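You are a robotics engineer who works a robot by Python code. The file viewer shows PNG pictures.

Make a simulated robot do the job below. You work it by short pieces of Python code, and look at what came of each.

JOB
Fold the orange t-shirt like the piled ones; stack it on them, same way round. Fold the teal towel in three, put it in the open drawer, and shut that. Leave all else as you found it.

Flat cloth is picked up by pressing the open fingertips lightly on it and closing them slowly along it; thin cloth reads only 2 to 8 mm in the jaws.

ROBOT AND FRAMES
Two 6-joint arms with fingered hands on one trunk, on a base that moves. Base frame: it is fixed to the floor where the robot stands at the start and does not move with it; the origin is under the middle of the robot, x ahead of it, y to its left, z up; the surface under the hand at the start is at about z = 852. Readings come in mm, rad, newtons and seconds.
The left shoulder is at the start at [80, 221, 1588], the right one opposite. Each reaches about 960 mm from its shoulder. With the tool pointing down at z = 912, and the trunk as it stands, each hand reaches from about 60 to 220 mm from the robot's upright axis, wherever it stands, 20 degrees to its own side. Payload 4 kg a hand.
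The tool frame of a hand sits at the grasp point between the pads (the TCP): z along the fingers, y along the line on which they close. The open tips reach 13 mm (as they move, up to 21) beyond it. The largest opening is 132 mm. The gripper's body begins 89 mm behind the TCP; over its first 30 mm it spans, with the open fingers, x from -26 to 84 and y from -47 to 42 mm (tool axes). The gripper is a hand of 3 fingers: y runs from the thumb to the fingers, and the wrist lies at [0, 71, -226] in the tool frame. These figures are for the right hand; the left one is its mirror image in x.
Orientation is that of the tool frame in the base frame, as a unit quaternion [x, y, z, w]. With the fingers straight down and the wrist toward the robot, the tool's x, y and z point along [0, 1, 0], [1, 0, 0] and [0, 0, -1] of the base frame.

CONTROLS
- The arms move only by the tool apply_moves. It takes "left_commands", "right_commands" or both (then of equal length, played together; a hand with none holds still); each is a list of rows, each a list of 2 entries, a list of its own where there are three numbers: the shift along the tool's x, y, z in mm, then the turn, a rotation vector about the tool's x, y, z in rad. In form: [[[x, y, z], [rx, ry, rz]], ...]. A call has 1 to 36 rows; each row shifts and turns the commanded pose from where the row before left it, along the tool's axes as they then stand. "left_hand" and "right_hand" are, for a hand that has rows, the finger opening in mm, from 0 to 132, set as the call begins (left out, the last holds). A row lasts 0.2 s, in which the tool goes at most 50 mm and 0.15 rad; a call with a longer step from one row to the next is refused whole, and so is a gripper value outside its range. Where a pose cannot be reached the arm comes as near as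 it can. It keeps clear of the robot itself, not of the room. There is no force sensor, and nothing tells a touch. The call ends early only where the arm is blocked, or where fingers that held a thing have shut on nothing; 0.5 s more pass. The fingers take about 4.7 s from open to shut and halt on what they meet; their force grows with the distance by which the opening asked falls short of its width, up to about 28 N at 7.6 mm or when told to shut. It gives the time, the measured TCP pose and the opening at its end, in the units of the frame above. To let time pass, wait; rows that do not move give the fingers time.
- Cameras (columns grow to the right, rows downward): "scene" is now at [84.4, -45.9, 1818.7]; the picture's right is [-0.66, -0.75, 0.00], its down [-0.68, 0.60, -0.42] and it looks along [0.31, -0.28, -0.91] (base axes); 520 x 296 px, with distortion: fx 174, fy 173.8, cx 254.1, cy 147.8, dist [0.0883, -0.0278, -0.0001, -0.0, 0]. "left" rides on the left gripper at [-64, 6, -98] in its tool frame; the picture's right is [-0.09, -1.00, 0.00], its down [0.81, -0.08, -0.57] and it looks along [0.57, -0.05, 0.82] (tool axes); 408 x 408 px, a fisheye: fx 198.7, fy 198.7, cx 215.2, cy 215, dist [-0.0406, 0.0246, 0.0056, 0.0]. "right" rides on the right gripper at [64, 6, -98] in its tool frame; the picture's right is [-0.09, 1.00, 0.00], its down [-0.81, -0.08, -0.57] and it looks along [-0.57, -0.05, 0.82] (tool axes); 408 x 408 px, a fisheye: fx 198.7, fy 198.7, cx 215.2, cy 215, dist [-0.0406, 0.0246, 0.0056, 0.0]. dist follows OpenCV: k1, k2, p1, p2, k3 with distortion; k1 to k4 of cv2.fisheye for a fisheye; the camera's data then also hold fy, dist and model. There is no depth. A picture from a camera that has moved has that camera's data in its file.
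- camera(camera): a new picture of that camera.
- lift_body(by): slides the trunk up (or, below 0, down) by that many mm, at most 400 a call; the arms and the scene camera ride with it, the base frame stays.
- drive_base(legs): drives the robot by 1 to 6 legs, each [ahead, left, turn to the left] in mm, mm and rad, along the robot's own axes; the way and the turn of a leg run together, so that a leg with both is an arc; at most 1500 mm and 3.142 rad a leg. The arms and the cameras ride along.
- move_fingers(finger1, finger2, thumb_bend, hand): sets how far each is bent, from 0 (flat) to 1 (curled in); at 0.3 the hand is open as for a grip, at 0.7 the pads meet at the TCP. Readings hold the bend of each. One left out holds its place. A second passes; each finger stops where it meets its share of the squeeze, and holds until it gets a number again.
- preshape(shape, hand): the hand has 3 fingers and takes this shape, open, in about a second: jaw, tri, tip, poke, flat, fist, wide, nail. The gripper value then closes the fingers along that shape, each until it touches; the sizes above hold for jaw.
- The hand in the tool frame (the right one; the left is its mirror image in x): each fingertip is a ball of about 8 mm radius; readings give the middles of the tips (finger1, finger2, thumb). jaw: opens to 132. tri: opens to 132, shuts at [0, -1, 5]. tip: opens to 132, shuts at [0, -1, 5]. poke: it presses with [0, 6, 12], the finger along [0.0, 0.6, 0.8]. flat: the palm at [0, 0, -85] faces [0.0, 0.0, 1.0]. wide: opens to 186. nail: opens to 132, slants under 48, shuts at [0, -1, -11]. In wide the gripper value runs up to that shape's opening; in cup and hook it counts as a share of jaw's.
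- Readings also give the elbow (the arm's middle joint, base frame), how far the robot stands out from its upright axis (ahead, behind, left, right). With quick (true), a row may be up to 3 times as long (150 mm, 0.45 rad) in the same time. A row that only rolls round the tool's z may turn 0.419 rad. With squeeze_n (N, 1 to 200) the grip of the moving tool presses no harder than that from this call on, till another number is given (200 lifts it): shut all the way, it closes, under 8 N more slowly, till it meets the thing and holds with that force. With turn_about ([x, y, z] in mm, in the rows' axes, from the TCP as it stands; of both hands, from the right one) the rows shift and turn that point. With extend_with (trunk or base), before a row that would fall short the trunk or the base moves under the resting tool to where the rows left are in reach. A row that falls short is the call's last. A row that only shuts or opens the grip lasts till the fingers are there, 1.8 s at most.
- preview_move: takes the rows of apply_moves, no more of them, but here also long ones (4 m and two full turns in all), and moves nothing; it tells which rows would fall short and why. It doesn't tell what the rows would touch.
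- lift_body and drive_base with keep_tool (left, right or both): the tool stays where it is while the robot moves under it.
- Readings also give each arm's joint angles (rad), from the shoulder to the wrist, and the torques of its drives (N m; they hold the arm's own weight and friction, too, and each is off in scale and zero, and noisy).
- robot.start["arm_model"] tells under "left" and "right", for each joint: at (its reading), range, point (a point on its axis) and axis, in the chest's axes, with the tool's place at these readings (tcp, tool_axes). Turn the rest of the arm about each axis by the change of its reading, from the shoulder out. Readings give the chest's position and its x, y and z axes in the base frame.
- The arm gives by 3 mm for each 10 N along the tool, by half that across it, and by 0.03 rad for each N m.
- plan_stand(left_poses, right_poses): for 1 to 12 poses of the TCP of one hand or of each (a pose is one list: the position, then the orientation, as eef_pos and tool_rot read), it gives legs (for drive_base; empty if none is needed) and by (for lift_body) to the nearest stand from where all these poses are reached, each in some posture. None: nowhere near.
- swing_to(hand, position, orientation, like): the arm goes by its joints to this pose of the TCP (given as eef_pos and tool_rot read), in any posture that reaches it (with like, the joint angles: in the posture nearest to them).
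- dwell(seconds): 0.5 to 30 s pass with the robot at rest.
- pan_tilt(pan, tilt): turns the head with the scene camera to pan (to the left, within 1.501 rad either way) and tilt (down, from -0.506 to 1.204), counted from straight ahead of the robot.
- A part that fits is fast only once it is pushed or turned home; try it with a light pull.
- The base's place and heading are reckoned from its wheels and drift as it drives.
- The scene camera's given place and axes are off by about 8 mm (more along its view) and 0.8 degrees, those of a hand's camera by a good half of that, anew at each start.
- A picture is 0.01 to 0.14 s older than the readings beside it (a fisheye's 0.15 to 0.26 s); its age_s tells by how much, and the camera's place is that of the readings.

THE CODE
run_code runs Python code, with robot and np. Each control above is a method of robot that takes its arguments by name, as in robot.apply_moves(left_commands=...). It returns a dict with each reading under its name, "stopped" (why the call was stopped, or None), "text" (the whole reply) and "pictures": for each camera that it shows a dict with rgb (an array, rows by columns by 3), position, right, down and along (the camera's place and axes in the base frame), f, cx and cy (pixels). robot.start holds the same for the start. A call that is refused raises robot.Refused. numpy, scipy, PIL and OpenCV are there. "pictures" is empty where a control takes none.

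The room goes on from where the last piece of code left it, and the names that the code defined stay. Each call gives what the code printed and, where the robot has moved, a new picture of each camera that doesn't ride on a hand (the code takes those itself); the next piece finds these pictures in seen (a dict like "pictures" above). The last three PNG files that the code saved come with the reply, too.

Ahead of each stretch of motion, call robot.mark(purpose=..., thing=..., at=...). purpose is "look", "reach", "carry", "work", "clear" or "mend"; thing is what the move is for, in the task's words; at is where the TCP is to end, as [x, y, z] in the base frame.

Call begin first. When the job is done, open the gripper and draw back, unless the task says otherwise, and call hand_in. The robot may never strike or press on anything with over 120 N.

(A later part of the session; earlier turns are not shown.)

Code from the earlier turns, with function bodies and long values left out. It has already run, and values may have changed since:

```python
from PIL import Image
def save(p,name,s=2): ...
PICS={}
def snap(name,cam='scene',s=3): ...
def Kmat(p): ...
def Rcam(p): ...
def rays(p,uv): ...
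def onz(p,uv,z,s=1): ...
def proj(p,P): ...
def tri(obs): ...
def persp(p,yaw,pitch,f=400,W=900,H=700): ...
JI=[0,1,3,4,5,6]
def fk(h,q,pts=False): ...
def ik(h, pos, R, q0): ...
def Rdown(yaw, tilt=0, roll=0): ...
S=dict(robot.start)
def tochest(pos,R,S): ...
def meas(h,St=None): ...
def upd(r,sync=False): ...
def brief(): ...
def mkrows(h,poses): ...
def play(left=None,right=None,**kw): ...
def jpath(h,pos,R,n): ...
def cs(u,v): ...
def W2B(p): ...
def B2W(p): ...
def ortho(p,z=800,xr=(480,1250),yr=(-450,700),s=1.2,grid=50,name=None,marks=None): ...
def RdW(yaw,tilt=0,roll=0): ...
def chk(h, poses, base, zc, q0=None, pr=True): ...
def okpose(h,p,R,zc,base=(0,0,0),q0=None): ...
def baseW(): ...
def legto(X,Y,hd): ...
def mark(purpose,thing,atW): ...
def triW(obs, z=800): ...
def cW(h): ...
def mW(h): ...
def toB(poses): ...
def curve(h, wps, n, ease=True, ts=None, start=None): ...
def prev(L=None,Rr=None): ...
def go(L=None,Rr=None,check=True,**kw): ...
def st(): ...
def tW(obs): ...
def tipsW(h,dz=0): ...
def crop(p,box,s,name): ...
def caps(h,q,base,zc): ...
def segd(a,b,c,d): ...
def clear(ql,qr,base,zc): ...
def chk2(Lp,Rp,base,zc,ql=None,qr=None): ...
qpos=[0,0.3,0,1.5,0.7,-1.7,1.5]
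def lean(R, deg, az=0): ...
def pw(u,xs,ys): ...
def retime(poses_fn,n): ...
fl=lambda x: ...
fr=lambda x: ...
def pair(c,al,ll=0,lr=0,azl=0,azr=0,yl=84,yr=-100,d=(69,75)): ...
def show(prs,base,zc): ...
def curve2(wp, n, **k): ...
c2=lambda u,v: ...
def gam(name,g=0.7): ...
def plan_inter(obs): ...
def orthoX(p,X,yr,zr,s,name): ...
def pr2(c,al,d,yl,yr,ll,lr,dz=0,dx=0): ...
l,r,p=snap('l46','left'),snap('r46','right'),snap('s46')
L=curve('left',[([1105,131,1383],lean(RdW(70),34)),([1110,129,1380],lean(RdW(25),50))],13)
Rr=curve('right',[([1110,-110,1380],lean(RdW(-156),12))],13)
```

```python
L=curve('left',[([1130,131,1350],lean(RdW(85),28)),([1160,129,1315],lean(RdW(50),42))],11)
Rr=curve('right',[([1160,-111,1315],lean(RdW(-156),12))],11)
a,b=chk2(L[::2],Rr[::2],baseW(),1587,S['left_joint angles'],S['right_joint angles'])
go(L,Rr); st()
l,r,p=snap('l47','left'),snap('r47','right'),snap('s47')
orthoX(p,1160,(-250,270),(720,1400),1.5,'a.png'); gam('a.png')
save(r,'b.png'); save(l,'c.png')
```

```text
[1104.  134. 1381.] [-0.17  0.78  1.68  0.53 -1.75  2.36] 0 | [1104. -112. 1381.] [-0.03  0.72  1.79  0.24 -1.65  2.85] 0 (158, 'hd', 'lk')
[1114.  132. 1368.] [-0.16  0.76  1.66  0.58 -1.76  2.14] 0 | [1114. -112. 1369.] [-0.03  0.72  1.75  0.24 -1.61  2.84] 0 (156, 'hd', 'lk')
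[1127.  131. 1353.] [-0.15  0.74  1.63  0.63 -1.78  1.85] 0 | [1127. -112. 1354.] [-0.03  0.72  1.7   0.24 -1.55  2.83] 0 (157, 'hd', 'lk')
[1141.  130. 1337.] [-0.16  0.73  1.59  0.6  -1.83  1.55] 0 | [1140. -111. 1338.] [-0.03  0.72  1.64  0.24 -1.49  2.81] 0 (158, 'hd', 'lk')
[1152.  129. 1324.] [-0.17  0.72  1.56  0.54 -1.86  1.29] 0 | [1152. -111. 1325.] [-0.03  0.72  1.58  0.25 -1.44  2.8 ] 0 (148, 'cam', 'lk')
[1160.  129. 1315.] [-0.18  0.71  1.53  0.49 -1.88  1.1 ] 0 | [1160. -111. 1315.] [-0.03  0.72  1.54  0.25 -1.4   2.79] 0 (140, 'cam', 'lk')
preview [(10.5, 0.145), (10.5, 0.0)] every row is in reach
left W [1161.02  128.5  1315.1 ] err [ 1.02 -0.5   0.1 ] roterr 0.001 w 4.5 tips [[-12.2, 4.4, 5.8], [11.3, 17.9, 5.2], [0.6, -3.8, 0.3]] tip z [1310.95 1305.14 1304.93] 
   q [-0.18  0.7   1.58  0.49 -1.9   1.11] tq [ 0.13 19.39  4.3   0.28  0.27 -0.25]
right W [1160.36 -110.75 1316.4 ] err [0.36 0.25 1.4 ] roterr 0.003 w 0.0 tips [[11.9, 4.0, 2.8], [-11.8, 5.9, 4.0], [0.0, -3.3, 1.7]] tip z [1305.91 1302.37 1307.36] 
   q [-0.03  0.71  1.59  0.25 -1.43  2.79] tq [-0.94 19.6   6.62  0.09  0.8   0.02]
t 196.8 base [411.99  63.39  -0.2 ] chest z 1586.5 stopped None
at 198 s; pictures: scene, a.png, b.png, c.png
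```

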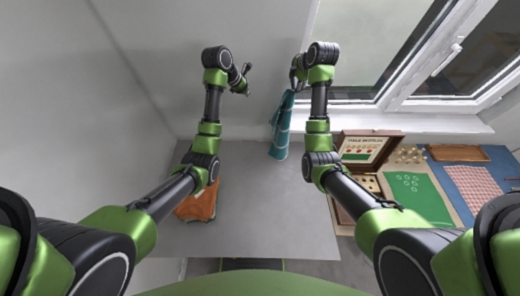

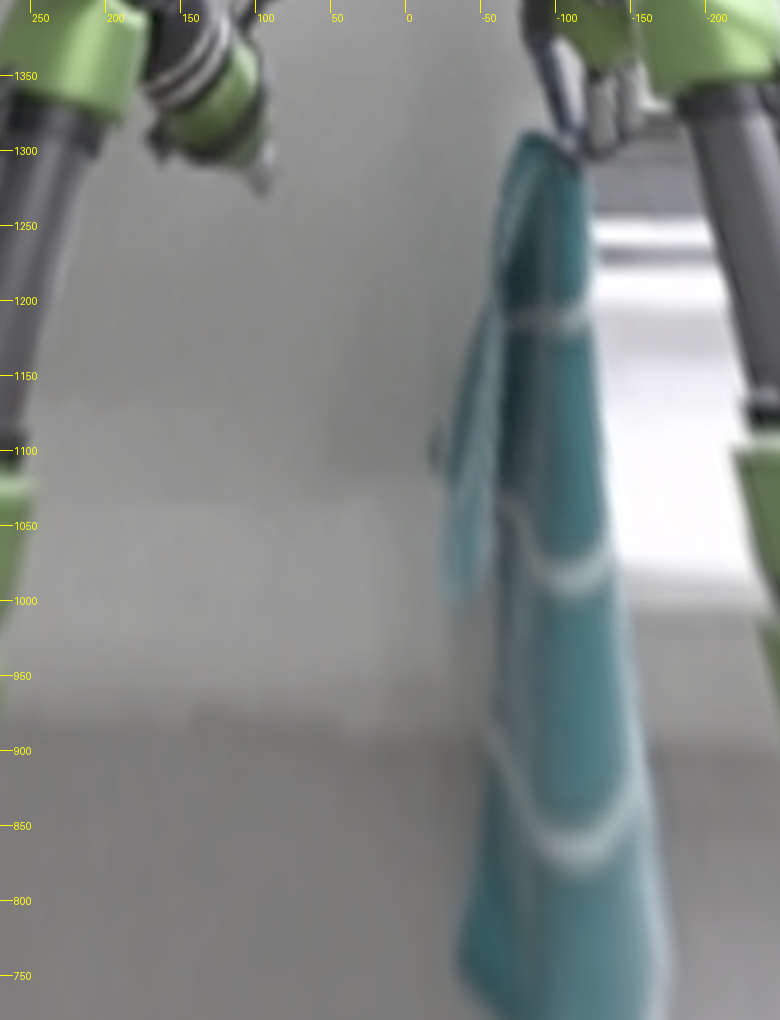

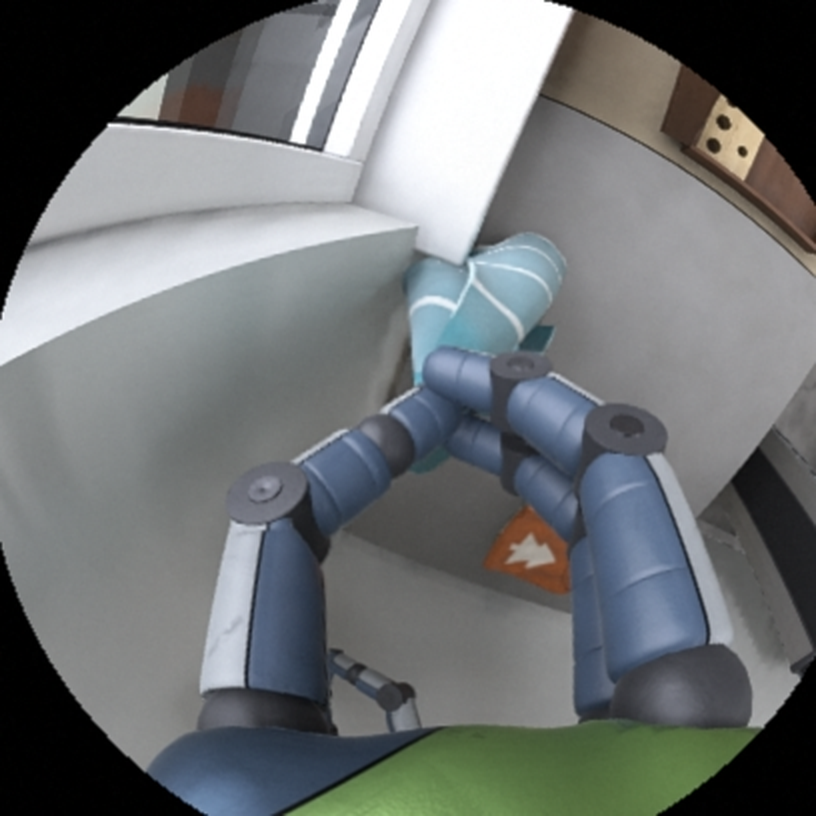

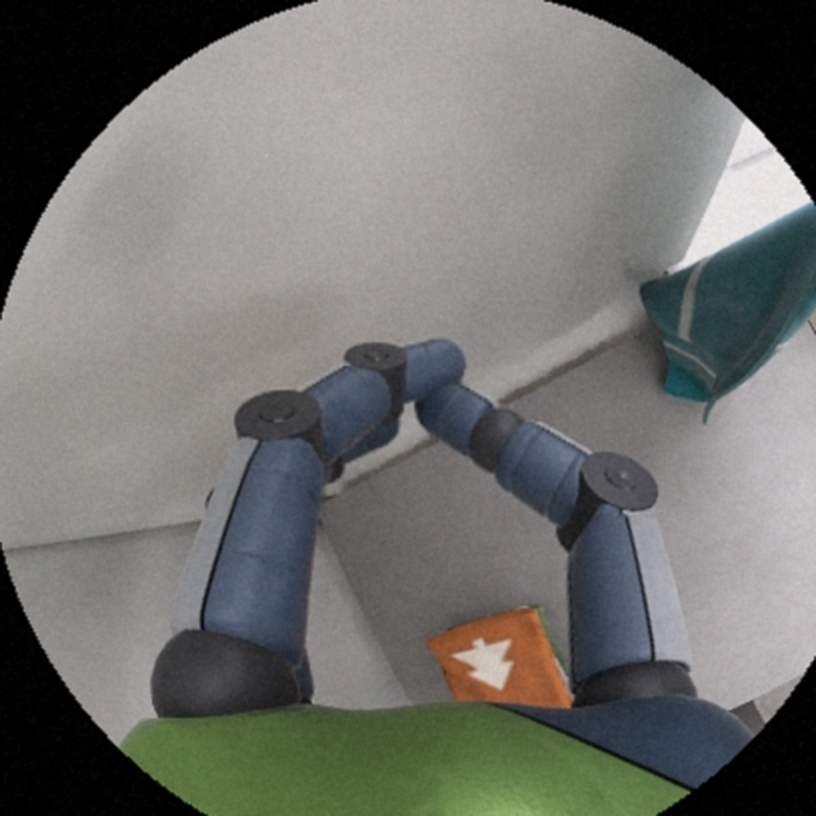

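```python
st()
import inspect
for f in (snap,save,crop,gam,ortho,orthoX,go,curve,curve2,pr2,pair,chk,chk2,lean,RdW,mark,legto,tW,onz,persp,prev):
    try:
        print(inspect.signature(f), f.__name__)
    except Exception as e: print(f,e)
```

```text
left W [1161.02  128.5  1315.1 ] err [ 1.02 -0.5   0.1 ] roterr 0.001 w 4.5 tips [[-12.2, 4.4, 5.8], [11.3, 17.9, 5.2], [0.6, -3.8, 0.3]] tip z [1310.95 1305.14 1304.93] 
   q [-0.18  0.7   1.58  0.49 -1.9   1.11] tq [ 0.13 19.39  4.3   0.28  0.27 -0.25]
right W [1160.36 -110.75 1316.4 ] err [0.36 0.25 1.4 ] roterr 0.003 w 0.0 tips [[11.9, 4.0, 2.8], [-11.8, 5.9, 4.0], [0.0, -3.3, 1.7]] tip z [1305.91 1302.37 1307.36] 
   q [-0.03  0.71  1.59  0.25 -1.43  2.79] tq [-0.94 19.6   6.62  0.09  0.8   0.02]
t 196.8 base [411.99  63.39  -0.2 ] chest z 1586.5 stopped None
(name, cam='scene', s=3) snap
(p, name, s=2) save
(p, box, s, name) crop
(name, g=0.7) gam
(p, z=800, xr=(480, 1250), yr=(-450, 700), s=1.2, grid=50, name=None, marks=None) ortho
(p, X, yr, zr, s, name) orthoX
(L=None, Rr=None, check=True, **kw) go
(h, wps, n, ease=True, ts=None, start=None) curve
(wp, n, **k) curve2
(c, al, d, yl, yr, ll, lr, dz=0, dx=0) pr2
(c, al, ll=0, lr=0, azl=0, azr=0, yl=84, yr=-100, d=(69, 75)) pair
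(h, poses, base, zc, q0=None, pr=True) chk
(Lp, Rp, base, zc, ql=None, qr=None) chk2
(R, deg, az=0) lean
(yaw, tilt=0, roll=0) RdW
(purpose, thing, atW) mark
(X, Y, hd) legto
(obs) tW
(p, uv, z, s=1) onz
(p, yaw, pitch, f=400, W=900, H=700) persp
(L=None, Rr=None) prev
at 198 s; pictures: none, as the robot has not moved
```

```python
for n,c in (('s48','scene'),('l48','left'),('r48','right')):
    snap(n,c,3 if c=='scene' else 2)
import os
print(os.getcwd(), [f for f in os.listdir('.') if '48' in f])
```

```text
/workdir/runs/start0 ['r48.png', 'l48.png', 's48.png']
at 201 s; pictures: s48.png, l48.png, r48.png
```

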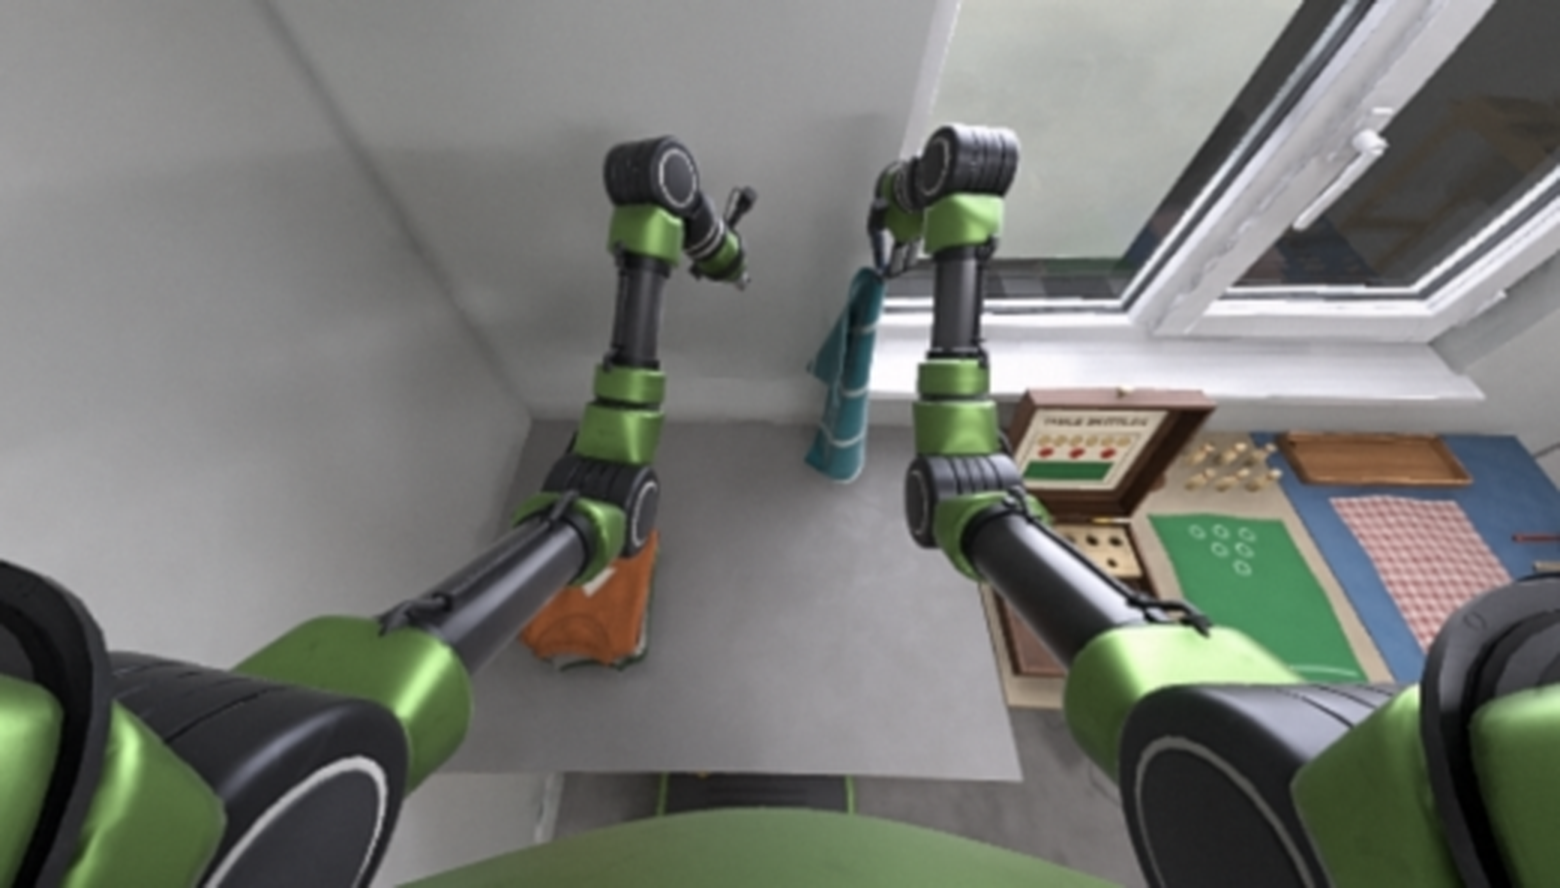

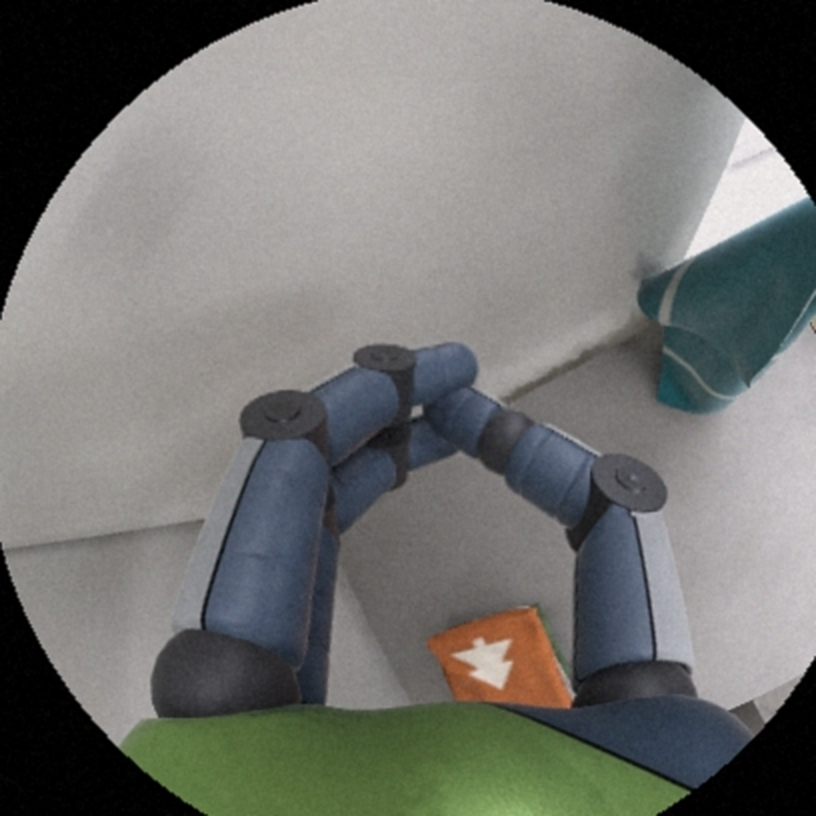

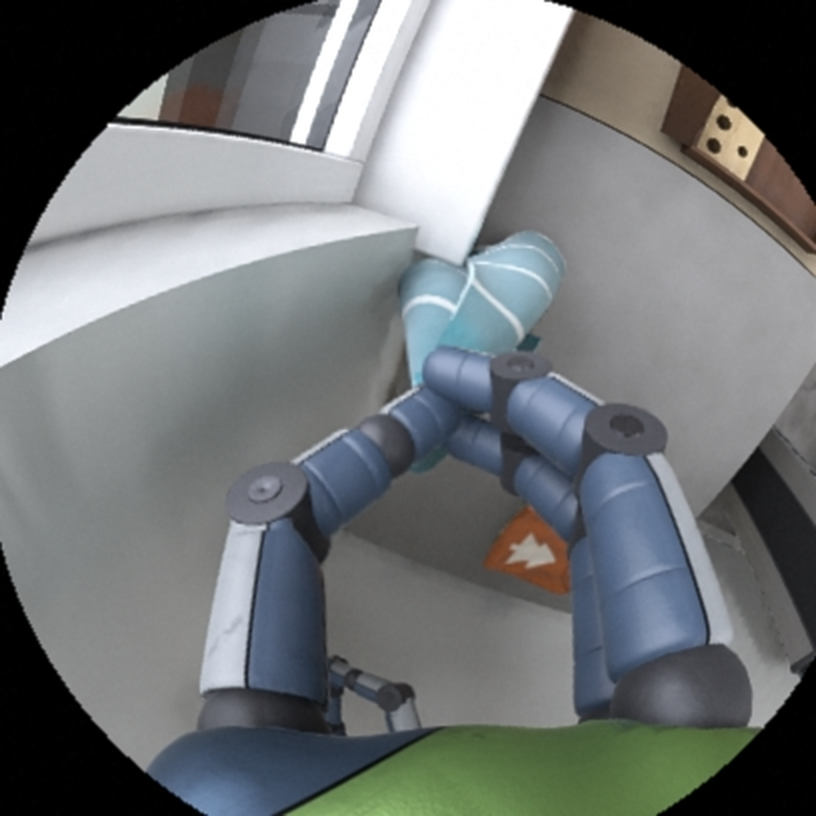

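```python
print(list(PICS.keys()))
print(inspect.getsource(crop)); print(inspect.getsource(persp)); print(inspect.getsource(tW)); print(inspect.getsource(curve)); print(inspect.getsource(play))
crop(PICS['s48'],(255,75,315,170),10,'c1')
crop(PICS['l48'],(300,80,408,220),7,'c2')
crop(PICS['r48'],(185,100,300,250),7,'c3')
```

```text
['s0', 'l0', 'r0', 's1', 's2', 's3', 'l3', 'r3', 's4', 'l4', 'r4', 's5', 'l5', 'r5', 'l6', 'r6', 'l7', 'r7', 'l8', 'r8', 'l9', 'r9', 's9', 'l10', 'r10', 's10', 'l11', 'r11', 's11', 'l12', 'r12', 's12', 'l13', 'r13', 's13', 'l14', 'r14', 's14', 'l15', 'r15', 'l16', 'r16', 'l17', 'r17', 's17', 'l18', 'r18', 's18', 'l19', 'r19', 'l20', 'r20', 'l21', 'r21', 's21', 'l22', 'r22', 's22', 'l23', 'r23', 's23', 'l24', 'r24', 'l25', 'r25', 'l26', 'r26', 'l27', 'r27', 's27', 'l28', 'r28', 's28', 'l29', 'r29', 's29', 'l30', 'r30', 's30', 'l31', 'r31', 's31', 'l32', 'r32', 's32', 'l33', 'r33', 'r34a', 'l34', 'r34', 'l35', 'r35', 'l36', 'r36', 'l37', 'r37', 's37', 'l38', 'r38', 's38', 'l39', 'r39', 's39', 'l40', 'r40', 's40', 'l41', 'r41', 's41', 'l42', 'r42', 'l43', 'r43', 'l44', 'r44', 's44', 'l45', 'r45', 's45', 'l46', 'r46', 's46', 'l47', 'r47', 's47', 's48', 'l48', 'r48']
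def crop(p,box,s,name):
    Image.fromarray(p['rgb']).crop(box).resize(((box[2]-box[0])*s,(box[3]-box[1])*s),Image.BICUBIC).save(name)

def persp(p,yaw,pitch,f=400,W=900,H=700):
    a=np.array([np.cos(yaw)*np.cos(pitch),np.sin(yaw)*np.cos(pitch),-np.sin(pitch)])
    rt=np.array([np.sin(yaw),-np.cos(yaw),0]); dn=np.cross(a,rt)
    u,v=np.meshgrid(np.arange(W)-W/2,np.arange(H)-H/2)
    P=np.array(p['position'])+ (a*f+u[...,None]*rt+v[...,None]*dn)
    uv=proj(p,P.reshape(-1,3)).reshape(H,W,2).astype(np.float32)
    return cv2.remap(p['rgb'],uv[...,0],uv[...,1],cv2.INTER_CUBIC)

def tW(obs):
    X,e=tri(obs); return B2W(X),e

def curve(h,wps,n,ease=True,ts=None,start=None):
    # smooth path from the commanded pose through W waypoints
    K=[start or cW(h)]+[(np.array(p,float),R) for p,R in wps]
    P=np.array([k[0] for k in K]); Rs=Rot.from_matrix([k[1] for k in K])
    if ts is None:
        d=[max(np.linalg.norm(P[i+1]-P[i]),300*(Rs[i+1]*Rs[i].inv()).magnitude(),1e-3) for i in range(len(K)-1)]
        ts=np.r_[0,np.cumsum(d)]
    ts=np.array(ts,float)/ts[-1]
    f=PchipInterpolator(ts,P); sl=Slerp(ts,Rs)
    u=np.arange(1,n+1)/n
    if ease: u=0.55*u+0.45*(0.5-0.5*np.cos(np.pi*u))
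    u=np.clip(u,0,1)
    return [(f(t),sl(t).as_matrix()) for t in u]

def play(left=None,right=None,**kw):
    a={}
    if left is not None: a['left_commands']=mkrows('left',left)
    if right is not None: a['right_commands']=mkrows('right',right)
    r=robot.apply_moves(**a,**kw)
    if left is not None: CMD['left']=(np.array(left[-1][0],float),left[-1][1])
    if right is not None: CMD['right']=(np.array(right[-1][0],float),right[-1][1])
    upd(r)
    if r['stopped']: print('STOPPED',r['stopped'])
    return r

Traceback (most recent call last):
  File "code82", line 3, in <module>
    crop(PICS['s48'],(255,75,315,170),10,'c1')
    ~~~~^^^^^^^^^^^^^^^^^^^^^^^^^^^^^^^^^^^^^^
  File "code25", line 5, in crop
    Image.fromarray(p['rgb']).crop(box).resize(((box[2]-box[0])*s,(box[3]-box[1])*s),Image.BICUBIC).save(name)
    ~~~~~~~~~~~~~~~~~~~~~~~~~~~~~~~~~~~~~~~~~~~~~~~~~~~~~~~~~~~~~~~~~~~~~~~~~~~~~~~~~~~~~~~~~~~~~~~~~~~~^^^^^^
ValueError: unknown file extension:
at 201 s; pictures: none, as the robot has not moved
```

```python
crop(PICS['s48'],(255,75,315,170),10,'c1.png')
crop(PICS['l48'],(300,80,408,220),7,'c2.png')
crop(PICS['r48'],(185,100,300,250),7,'c3.png')
for f in ('c1.png','c2.png'): gam(f,0.7)
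```

```text
at 201 s; pictures: c3.png, c1.png, c2.png
```

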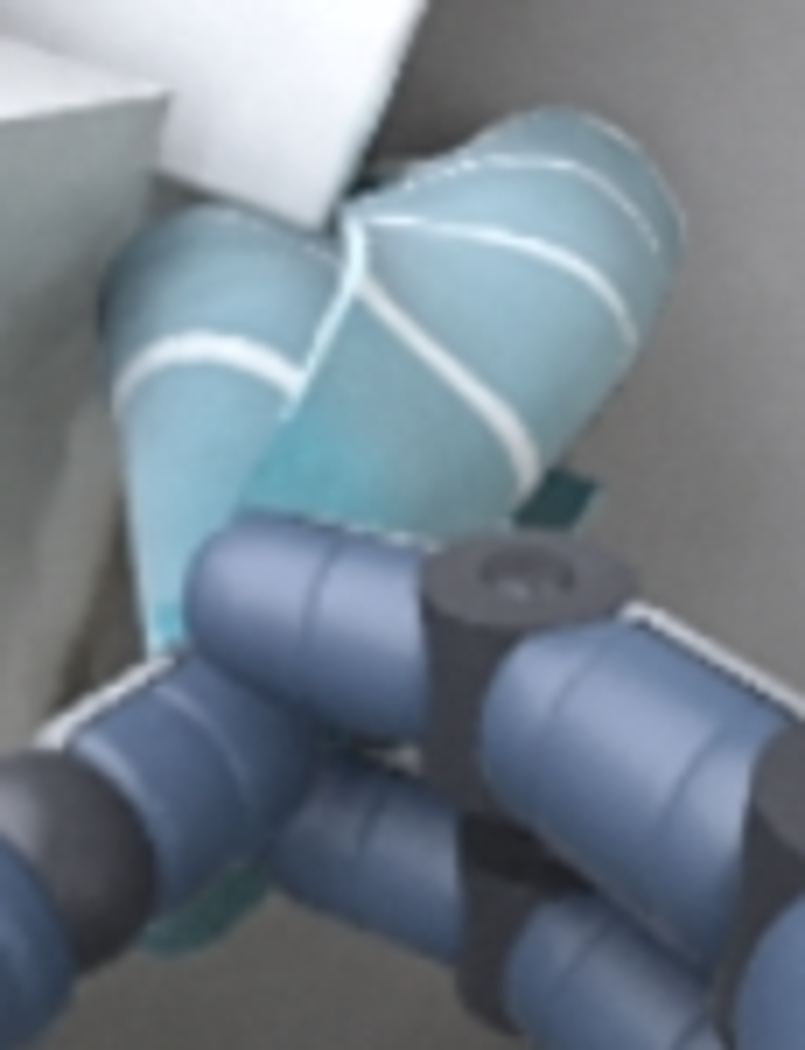

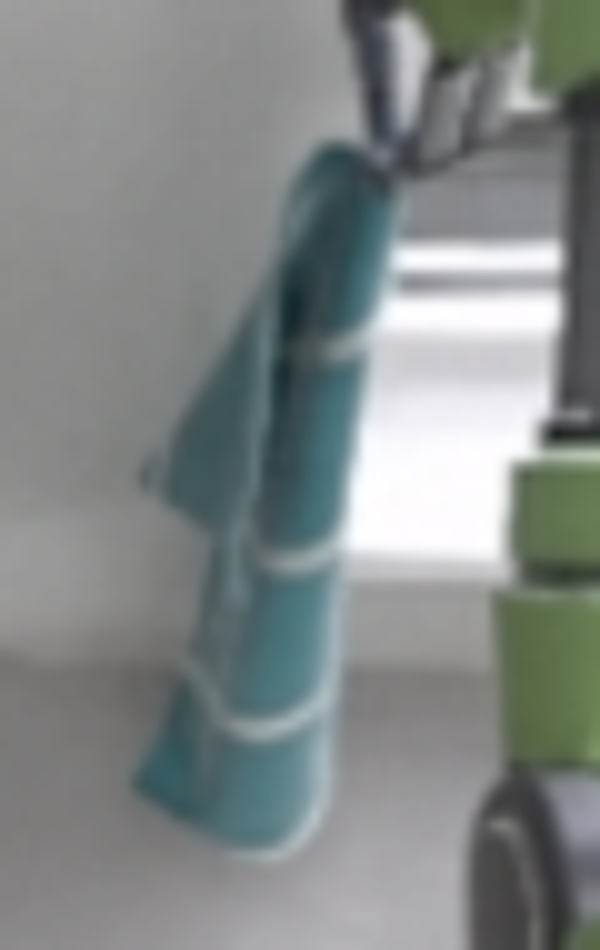

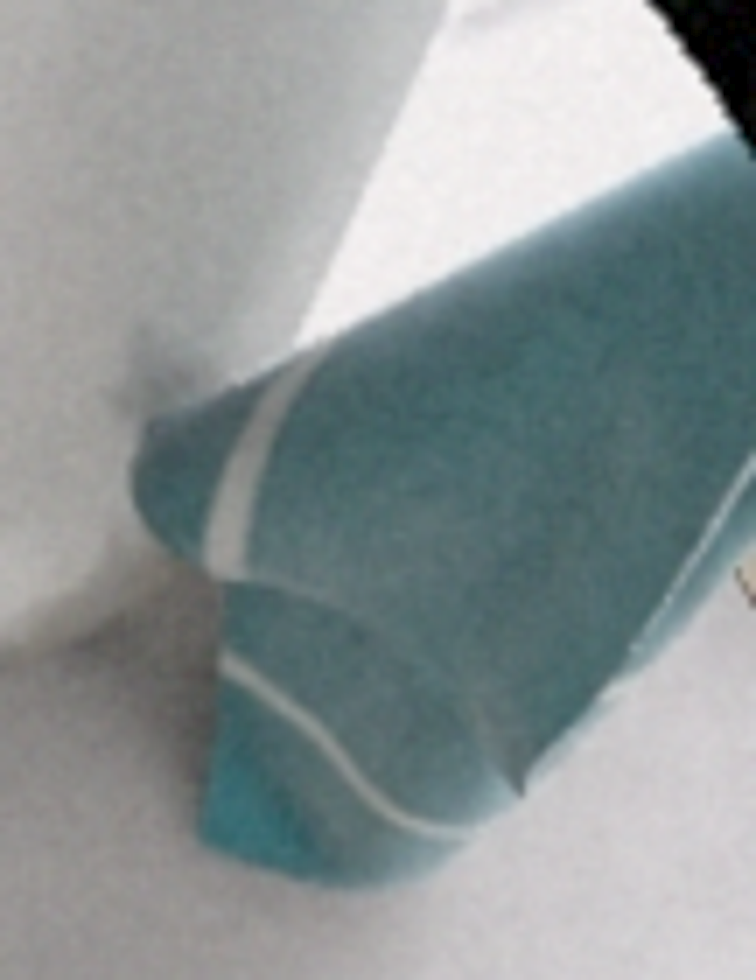

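```python
pl,ps,pr_=PICS['l48'],PICS['s48'],PICS['r48']
def c2uv(u,v,box,s): return (box[0]+(u+0.5)/s-0.5, box[1]+(v+0.5)/s-0.5)
uvB=c2uv(520,795,(300,80),7)
for z in range(940,1160,20):
    P=onz(pl,uvB,z)
    print(z,np.round(P),)
```

```text
940 [[-1001.   452.   940.]]
960 [[-1006.   444.   960.]]
980 [[-1010.   435.   980.]]
1000 [[-1015.   427.  1000.]]
1020 [[-1019.   419.  1020.]]
1040 [[-1024.   411.  1040.]]
1060 [[-1028.   402.  1060.]]
1080 [[-1033.   394.  1080.]]
1100 [[-1037.   386.  1100.]]
1120 [[-1042.   378.  1120.]]
1140 [[-1046.   369.  1140.]]
at 201 s; pictures: none, as the robot has not moved
```

```python
from PIL import ImageDraw
def dots(file,p,box,s,pts,col=(255,0,0),lab=None):
    im=Image.open(file).convert('RGB'); d=ImageDraw.Draw(im)
    for i,P in enumerate(pts):
        uv=proj(p,W2B(np.array(P,float)))[0]
        x=(uv[0]-box[0]+0.5)*s-0.5; y=(uv[1]-box[1]+0.5)*s-0.5
        d.ellipse([x-3,y-3,x+3,y+3],outline=col); d.text((x+5,y-5),str(lab[i] if lab is not None else i),fill=col)
    im.save(file)
zs=list(range(980,1160,20))
pts=[B2W(onz(pl,uvB,z)[0]) for z in zs]
C=mW('right')[0]
for z,P in zip(zs,pts): print(z,np.round(P),round(np.linalg.norm(P-C)))
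crop(PICS['s48'],(255,75,315,170),10,'c1.png');gam('c1.png',0.7)
dots('c1.png',ps,(255,75),10,pts,lab=zs)
crop(PICS['r48'],(185,100,300,250),7,'c3.png')
dots('c3.png',pr_,(185,100),7,pts,lab=zs)
print(B2W(np.array(pl['position'])),B2W(np.array(ps['position'])),B2W(np.array(pr_['position'])))
# far lobe
print(tW([(pl,c2uv(135,470,(300,80),7),1),(ps,c2uv(150,480,(255,75),10),1)]))
print('stripe1 at edge',tW([(pl,c2uv(225,580,(300,80),7),1),(ps,c2uv(170,505,(255,75),10),1)]))
print('bottom corner',tW([(pl,c2uv(200,840,(300,80),7),1),(ps,c2uv(135,785,(255,75),10),1),(pr_,c2uv(598,485,(185,100),7),1)]))
```

```text
980 [1094. -112.  980.] 343
1000 [1096. -102. 1000.] 323
1020 [1098.  -93. 1020.] 303
1040 [1100.  -84. 1040.] 284
1060 [1102.  -75. 1060.] 265
1080 [1104.  -66. 1080.] 247
1100 [1105.  -56. 1100.] 230
1120 [1107.  -47. 1120.] 213
1140 [1109.  -38. 1140.] 198
[1134.87   92.69 1423.2 ] [ 524.37   66.07 1827.2 ] [1161.2  -172.34 1416.3 ]
(array([1243.04,  -37.74,  994.35]), [5.0, 5.0])
stripe1 at edge (array([1196.29,  -40.13, 1022.23]), [0.6, 0.6])
bottom corner (array([1096.15,  -27.88,  876.35]), [39.2, 6.8, 34.8])
at 201 s; pictures: c1.png, c3.png
```

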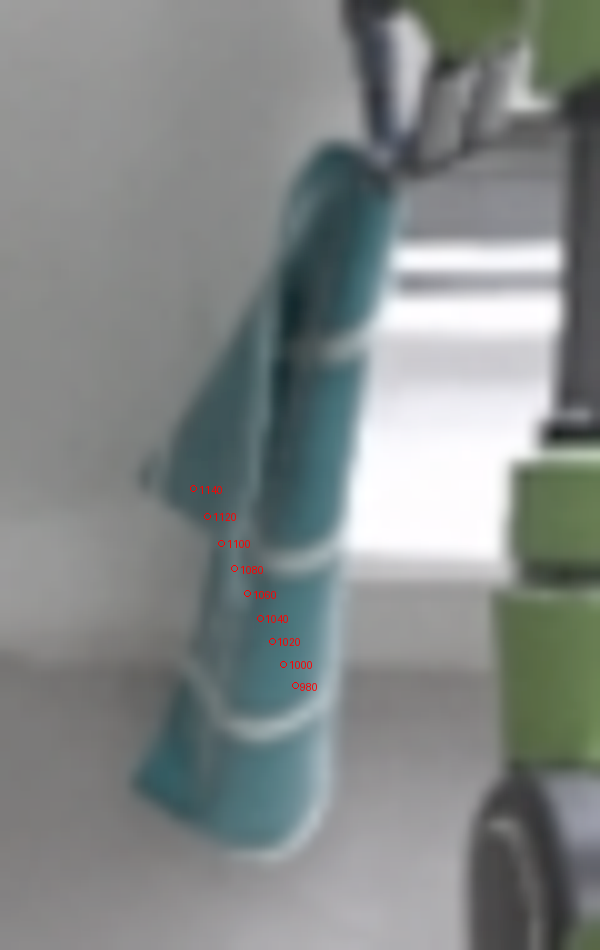

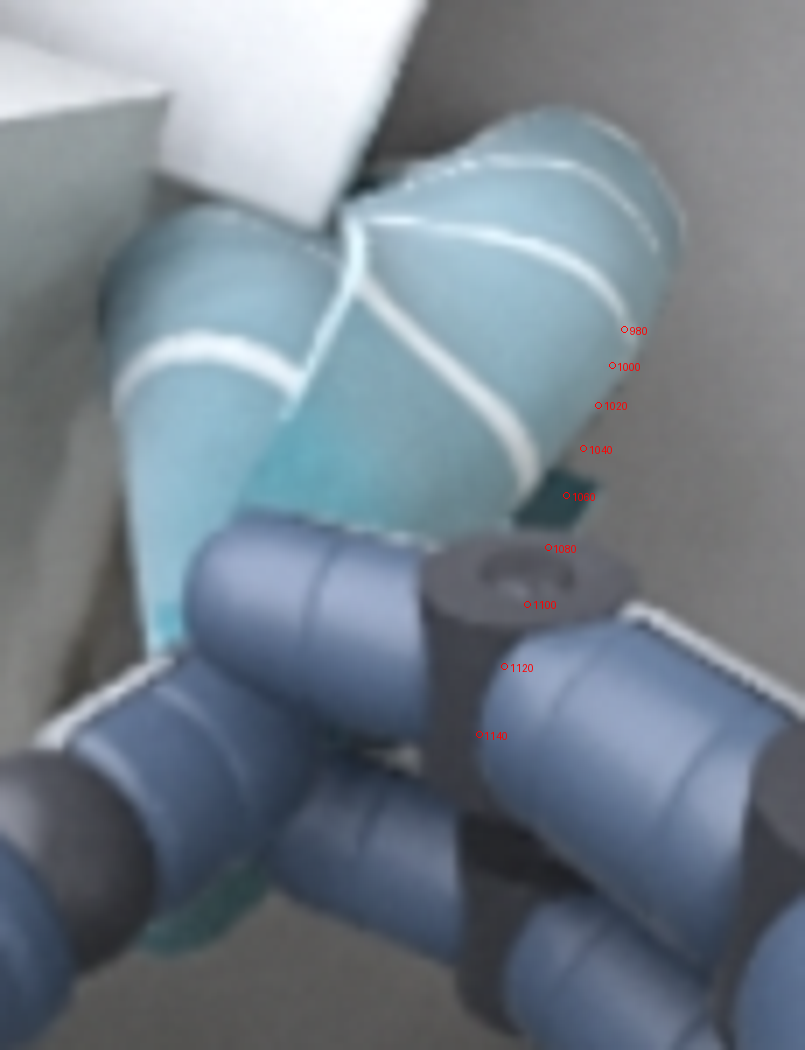

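```python
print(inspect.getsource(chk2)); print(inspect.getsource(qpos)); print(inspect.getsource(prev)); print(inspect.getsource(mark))
print(tW([(pl,uvB,1),(pr_,c2uv(598,485,(185,100),7),1)]))
Rg=lean(RdW(105),68,15)
Pg=np.array([1129,-65,1076.])
Ps=Pg-110*Rg[:,2]
L=curve('left',[((1075,50,1230),lean(RdW(80),55,10)),(Ps,Rg)],12)
print(prev(L,None))
```

```text
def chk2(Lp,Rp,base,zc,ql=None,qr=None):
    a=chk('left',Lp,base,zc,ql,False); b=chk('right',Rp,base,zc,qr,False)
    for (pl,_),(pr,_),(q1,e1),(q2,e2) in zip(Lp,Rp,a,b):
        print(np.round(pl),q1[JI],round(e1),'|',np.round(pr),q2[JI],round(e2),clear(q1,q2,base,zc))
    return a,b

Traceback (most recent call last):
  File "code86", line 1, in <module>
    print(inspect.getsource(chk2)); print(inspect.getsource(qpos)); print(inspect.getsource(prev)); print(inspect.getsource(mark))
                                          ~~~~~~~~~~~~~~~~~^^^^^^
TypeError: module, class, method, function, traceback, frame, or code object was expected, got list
at 201 s; pictures: none, as the robot has not moved
```

```python
print(qpos); print(JI)
print(tW([(pl,uvB,1),(pr_,c2uv(598,485,(185,100),7),1)]))
Rg=lean(RdW(105),68,15)
Pg=np.array([1129,-65,1076.])
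Ps=Pg-110*Rg[:,2]
L=curve('left',[((1075,50,1230),lean(RdW(80),55,10)),(Ps,Rg)],12)
print(prev(L,None))
print([k for k in S.keys()])
```

```text
[0, 0.3, 0, 1.5, 0.7, -1.7, 1.5]
[0, 1, 3, 4, 5, 6]
(array([1097.62,  -78.93, 1052.45]), [3.5, 3.5])
preview [(33.8, 0.115)] every row is in reach
True
['stopped', 'text', 'time', 'left_eef_pos', 'left_tool_rot', 'left_width', 'left_shape', 'left_bend', 'left_fingertips', 'left_joint angles', 'left_joint torques', 'left_elbow', 'right_eef_pos', 'right_tool_rot', 'right_width', 'right_shape', 'right_bend', 'right_fingertips', 'right_joint angles', 'right_joint torques', 'right_elbow', 'trunk travel left (down, up)', 'robot x, y, heading', 'stands out', 'chest position', 'chest axes', 'head pan, tilt', 'pictures', 'arm_model', 'taken', "left joints allow a turn about the tool's z of", "right joints allow a turn about the tool's z of"]
at 201 s; pictures: scene
```

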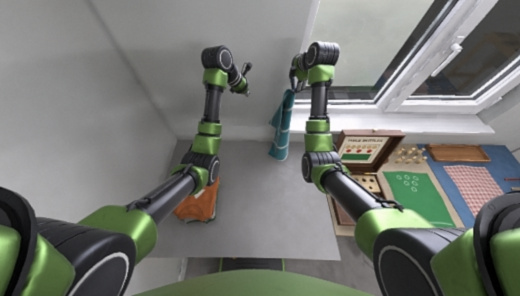

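```python
bw=baseW(); zc=S['chest position'][2]
ql=np.array(S['left_joint angles']); qr=np.array(S['right_joint angles'])
Lp=L[::2]+[(Ps,Rg),(Pg,Rg)]
Rf=lean(RdW(20),28,0)
Lp+=curve('left',[((1125,40,1120),lean(RdW(70),60,5)),((1130,115,1230),lean(RdW(40),42,0)),((1150,128,1315),Rf)],6,start=(Pg,Rg))
a,b=chk2(Lp,[cW('right')]*len(Lp),bw,zc,ql,qr)
_=chk('left',[(Ps,Rg),(Pg,Rg)],bw,zc,ql)
_=chk('right',[cW('right')],bw,zc,qr)
```

```text
[1148.  122. 1306.] [-0.2   0.65  1.61  0.48 -1.83  1.15] 0 | [1160. -111. 1315.] [-0.03  0.72  1.54  0.25 -1.4   2.79] 0 (137, 'cam', 'lk')
[1116.   99. 1279.] [-0.27  0.48  1.76  0.41 -1.64  1.28] 0 | [1160. -111. 1315.] [-0.03  0.72  1.54  0.25 -1.4   2.79] 0 (131, 'cam', 'lk')
[1083.   63. 1243.] [-0.4   0.32  1.83  0.27 -1.34  1.47] 0 | [1160. -111. 1315.] [-0.03  0.72  1.54  0.25 -1.4   2.79] 0 (133, 'cam', 'fi')
[1059.   18. 1202.] [-0.55  0.21  1.78  0.08 -0.99  1.68] 0 | [1160. -111. 1315.] [-0.03  0.72  1.54  0.25 -1.4   2.79] 0 (92, 'wr', 'el')
[1041.  -31. 1162.] [-0.7   0.2   1.61 -0.21 -0.69  2.02] 0 | [1160. -111. 1315.] [-0.03  0.72  1.54  0.25 -1.4   2.79] 0 (38, 'wr', 'el')
[1032.  -75. 1129.] [-0.81  0.25  1.39 -0.65 -0.51  2.51] 0 | [1160. -111. 1315.] [-0.03  0.72  1.54  0.25 -1.4   2.79] 0 (21, 'wr', 'el')
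[1030.  -91. 1117.] [-0.84  0.29  1.29 -0.87 -0.47  2.76] 0 | [1160. -111. 1315.] [-0.03  0.72  1.54  0.25 -1.4   2.79] 0 (23, 'wr', 'el')
[1129.  -65. 1076.] [-0.67  0.5   0.85 -1.12 -0.2   3.  ] 3 | [1160. -111. 1315.] [-0.03  0.72  1.54  0.25 -1.4   2.79] 0 (108, 'fa', 'el')
[1127.  -25. 1085.] [-0.58  0.38  1.11 -0.03 -0.34  1.78] 0 | [1160. -111. 1315.] [-0.03  0.72  1.54  0.25 -1.4   2.79] 0 (127, 'wr', 'el')
[1125.   25. 1110.] [-0.45  0.31  1.37  0.31 -0.75  1.28] 0 | [1160. -111. 1315.] [-0.03  0.72  1.54  0.25 -1.4   2.79] 0 (152, 'cam', 'fi')
[1126.   76. 1156.] [-0.31  0.36  1.54  0.39 -1.28  1.06] 0 | [1160. -111. 1315.] [-0.03  0.72  1.54  0.25 -1.4   2.79] 0 (148, 'cam', 'fi')
[1129.  113. 1223.] [-0.23  0.54  1.56  0.39 -1.78  0.94] 0 | [1160. -111. 1315.] [-0.03  0.72  1.54  0.25 -1.4   2.79] 0 (143, 'cam', 'fi')
[1139.  125. 1276.] [-0.21  0.71  1.43  0.37 -2.01  0.82] 19 | [1160. -111. 1315.] [-0.03  0.72  1.54  0.25 -1.4   2.79] 0 (132, 'cam', 'lk')
[1150.  128. 1315.] [-0.22  0.85  1.24  0.31 -2.01  0.73] 57 | [1160. -111. 1315.] [-0.03  0.72  1.54  0.25 -1.4   2.79] 0 (115, 'cam', 'hd')
left [1030.  -91. 1117.] [-0.84  0.29  1.29 -0.87 -0.47  2.76] e 0.0 elbow [ 583.  179. 1238.] wrist [ 810.  -77. 1202.]
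left [1129.  -65. 1076.] [-0.67  0.5   0.85 -1.12 -0.2   3.  ] e 3.0 elbow [ 655.  154. 1275.] wrist [ 909.  -49. 1164.]
right [1160. -111. 1315.] [-0.03  0.72  1.54  0.25 -1.4   2.79] e 0.0 elbow [ 764. -148. 1332.] wrist [1050. -140. 1522.]
at 201 s; pictures: none, as the robot has not moved
```

```python
Rg=lean(RdW(90),64,0)
Pg=np.array([1127,-68,1075.])
Ps=Pg-90*Rg[:,2]+np.array([0,5,0])
L=curve('left',[((1085,50,1220),lean(RdW(72),54,0)),(Ps,Rg)],11)
Lp=L[::2]+[(Pg,Rg)]
a,b=chk2(Lp,[cW('right')]*len(Lp),bw,zc,ql,qr)
prev(L,None)
```

```text
[1149.  120. 1303.] [-0.2   0.65  1.6   0.49 -1.82  1.13] 0 | [1160. -111. 1315.] [-0.03  0.72  1.54  0.25 -1.4   2.79] 0 (137, 'cam', 'lk')
[1118.   94. 1270.] [-0.25  0.48  1.73  0.48 -1.63  1.22] 0 | [1160. -111. 1315.] [-0.03  0.72  1.54  0.25 -1.4   2.79] 0 (133, 'cam', 'lk')
[1088.   56. 1227.] [-0.36  0.3   1.79  0.43 -1.31  1.33] 0 | [1160. -111. 1315.] [-0.03  0.72  1.54  0.25 -1.4   2.79] 0 (136, 'cam', 'fi')
[1067.   12. 1181.] [-0.47  0.2   1.73  0.37 -0.97  1.42] 0 | [1160. -111. 1315.] [-0.03  0.72  1.54  0.25 -1.4   2.79] 0 (129, 'wr', 'el')
[1052.  -31. 1142.] [-0.58  0.17  1.6   0.3  -0.65  1.53] 0 | [1160. -111. 1315.] [-0.03  0.72  1.54  0.25 -1.4   2.79] 0 (92, 'wr', 'el')
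[1046.  -63. 1114.] [-0.66  0.19  1.46  0.2  -0.43  1.67] 0 | [1160. -111. 1315.] [-0.03  0.72  1.54  0.25 -1.4   2.79] 0 (79, 'wr', 'el')
[1127.  -68. 1075.] [-0.57  0.41  1.01  0.68 -0.26  1.15] 0 | [1160. -111. 1315.] [-0.03  0.72  1.54  0.25 -1.4   2.79] 0 (139, 'wr', 'el')
preview [(33.6, 0.102)] every row is in reach
at 201 s; pictures: scene
```

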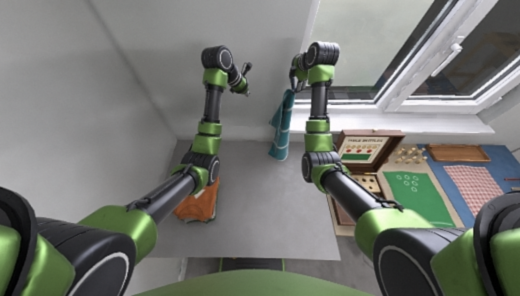

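```python
mark('mend','teal towel',Ps)
go(L,None,left_hand=50); st()
snap('l49','left',2); snap('s49','scene',3); snap('r49','right',2)
```

```text
preview [(33.6, 0.102)] every row is in reach
left W [1046.58  -64.07 1114.9 ] err [ 0.47 -1.07  0.45] roterr 0.003 w 49.0 tips [[-12.4, 33.3, 4.7], [12.2, 33.3, 5.8], [0.2, -34.0, 4.5]] tip z [1116.02 1093.4  1104.75] 
   q [-0.68  0.17  1.48  0.16 -0.43  1.71] tq [ 0.65 11.08  6.33  0.08  0.84 -0.45]
right W [1160.73 -111.58 1316.3 ] err [ 0.73 -0.58  1.3 ] roterr 0.003 w 0.0 tips [[11.9, 4.0, 2.8], [-11.8, 5.9, 4.0], [0.0, -3.3, 1.7]] tip z [1305.81 1302.27 1307.26] 
   q [-0.03  0.71  1.58  0.25 -1.43  2.79] tq [-1.29 20.14  6.33  0.04  0.72  0.05]
t 203.8 base [411.99  63.39  -0.2 ] chest z 1586.5 stopped None
at 204 s; pictures: scene, l49.png, s49.png, r49.png
```

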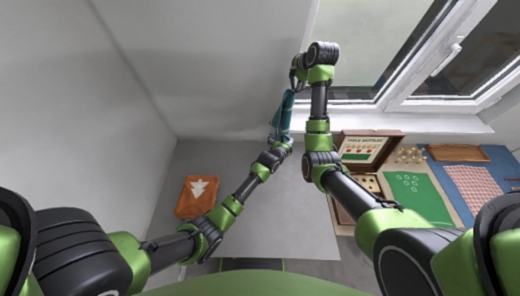

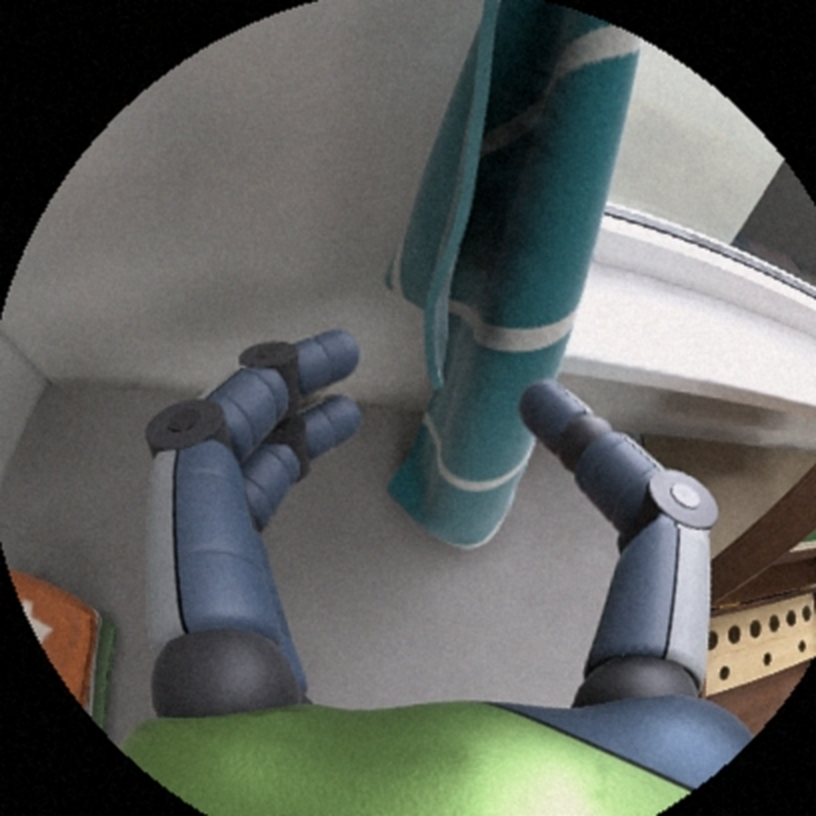

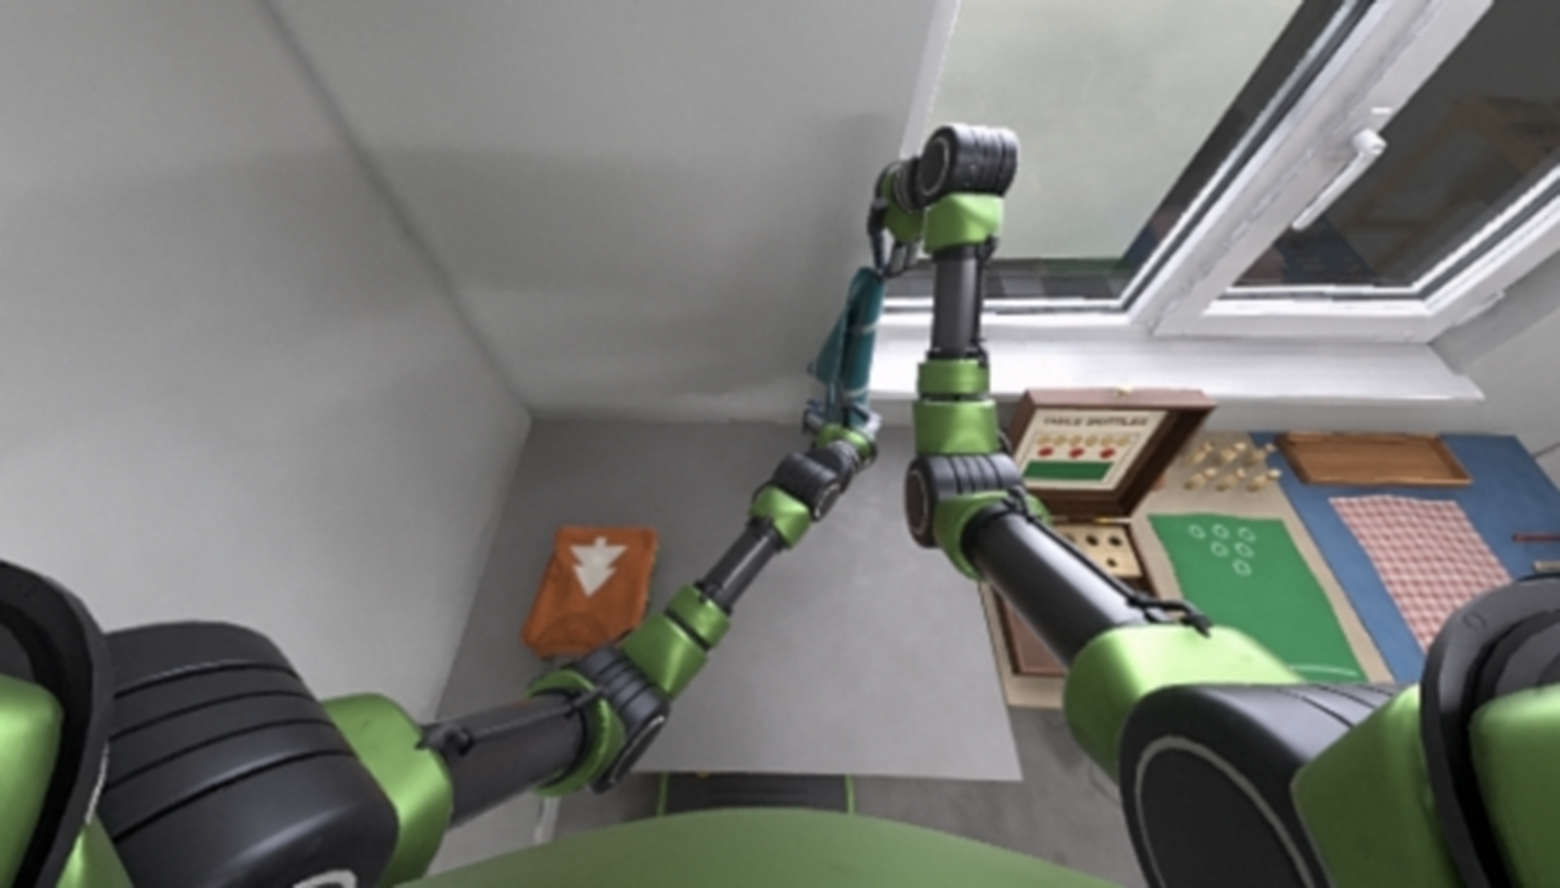

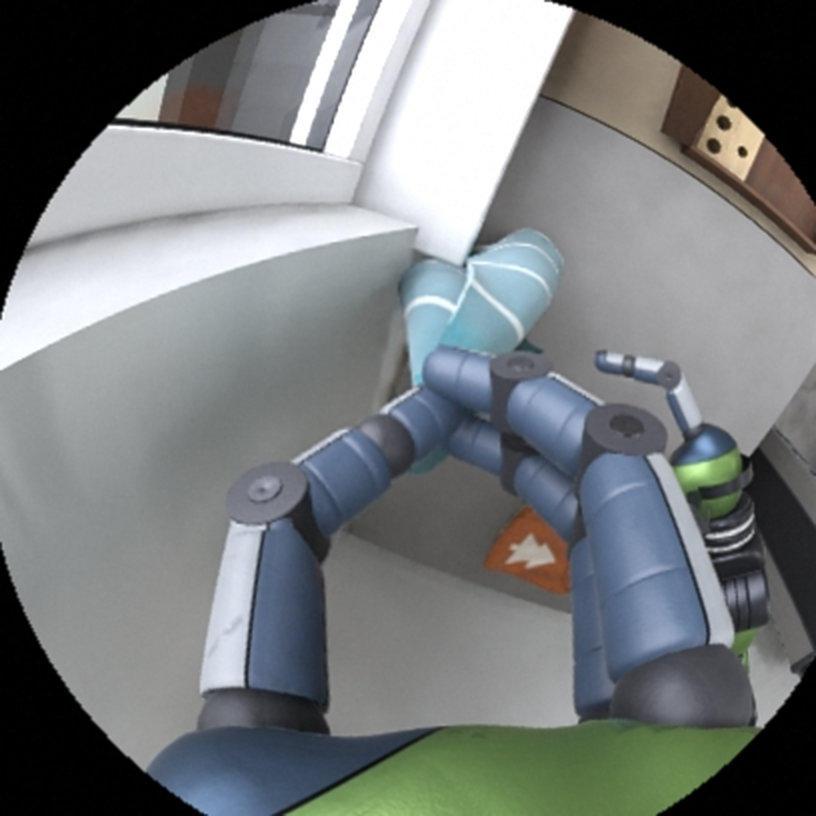

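```python
l49,r49=PICS['l49'],PICS['r49']
crop(l49,(180,60,310,290),5,'c1.png'); gam('c1.png',0.7)
crop(r49,(235,140,320,200),10,'c2.png')
print(tW([(l49,(440,387),2),(pl,uvB,1)]))
print(tW([(l49,(440,387),2),(r49,(543,351),2)]))
print('thumb', tW([(l49,(545,405),2),(r49,(603,360),2)]), tipsW('left'))
print('stripe2 front',tW([(l49,(525,338),2),(r49,(530,290),2)]))
```

```text
(array([1100.52,  -72.9 , 1057.82]), [2.8, 2.8])
(array([1090.2 ,  -71.4 , 1068.27]), [2.0, 2.0])
thumb (array([1052.72, -100.68, 1116.54]), [2.0, 2.0]) [[1056.15  -30.75 1124.02]
 [1046.41  -30.77 1101.4 ]
 [1050.62  -98.06 1112.75]]
stripe2 front (array([1125.52, -116.8 , 1068.74]), [4.1, 4.1])
at 204 s; pictures: c1.png, c2.png
```

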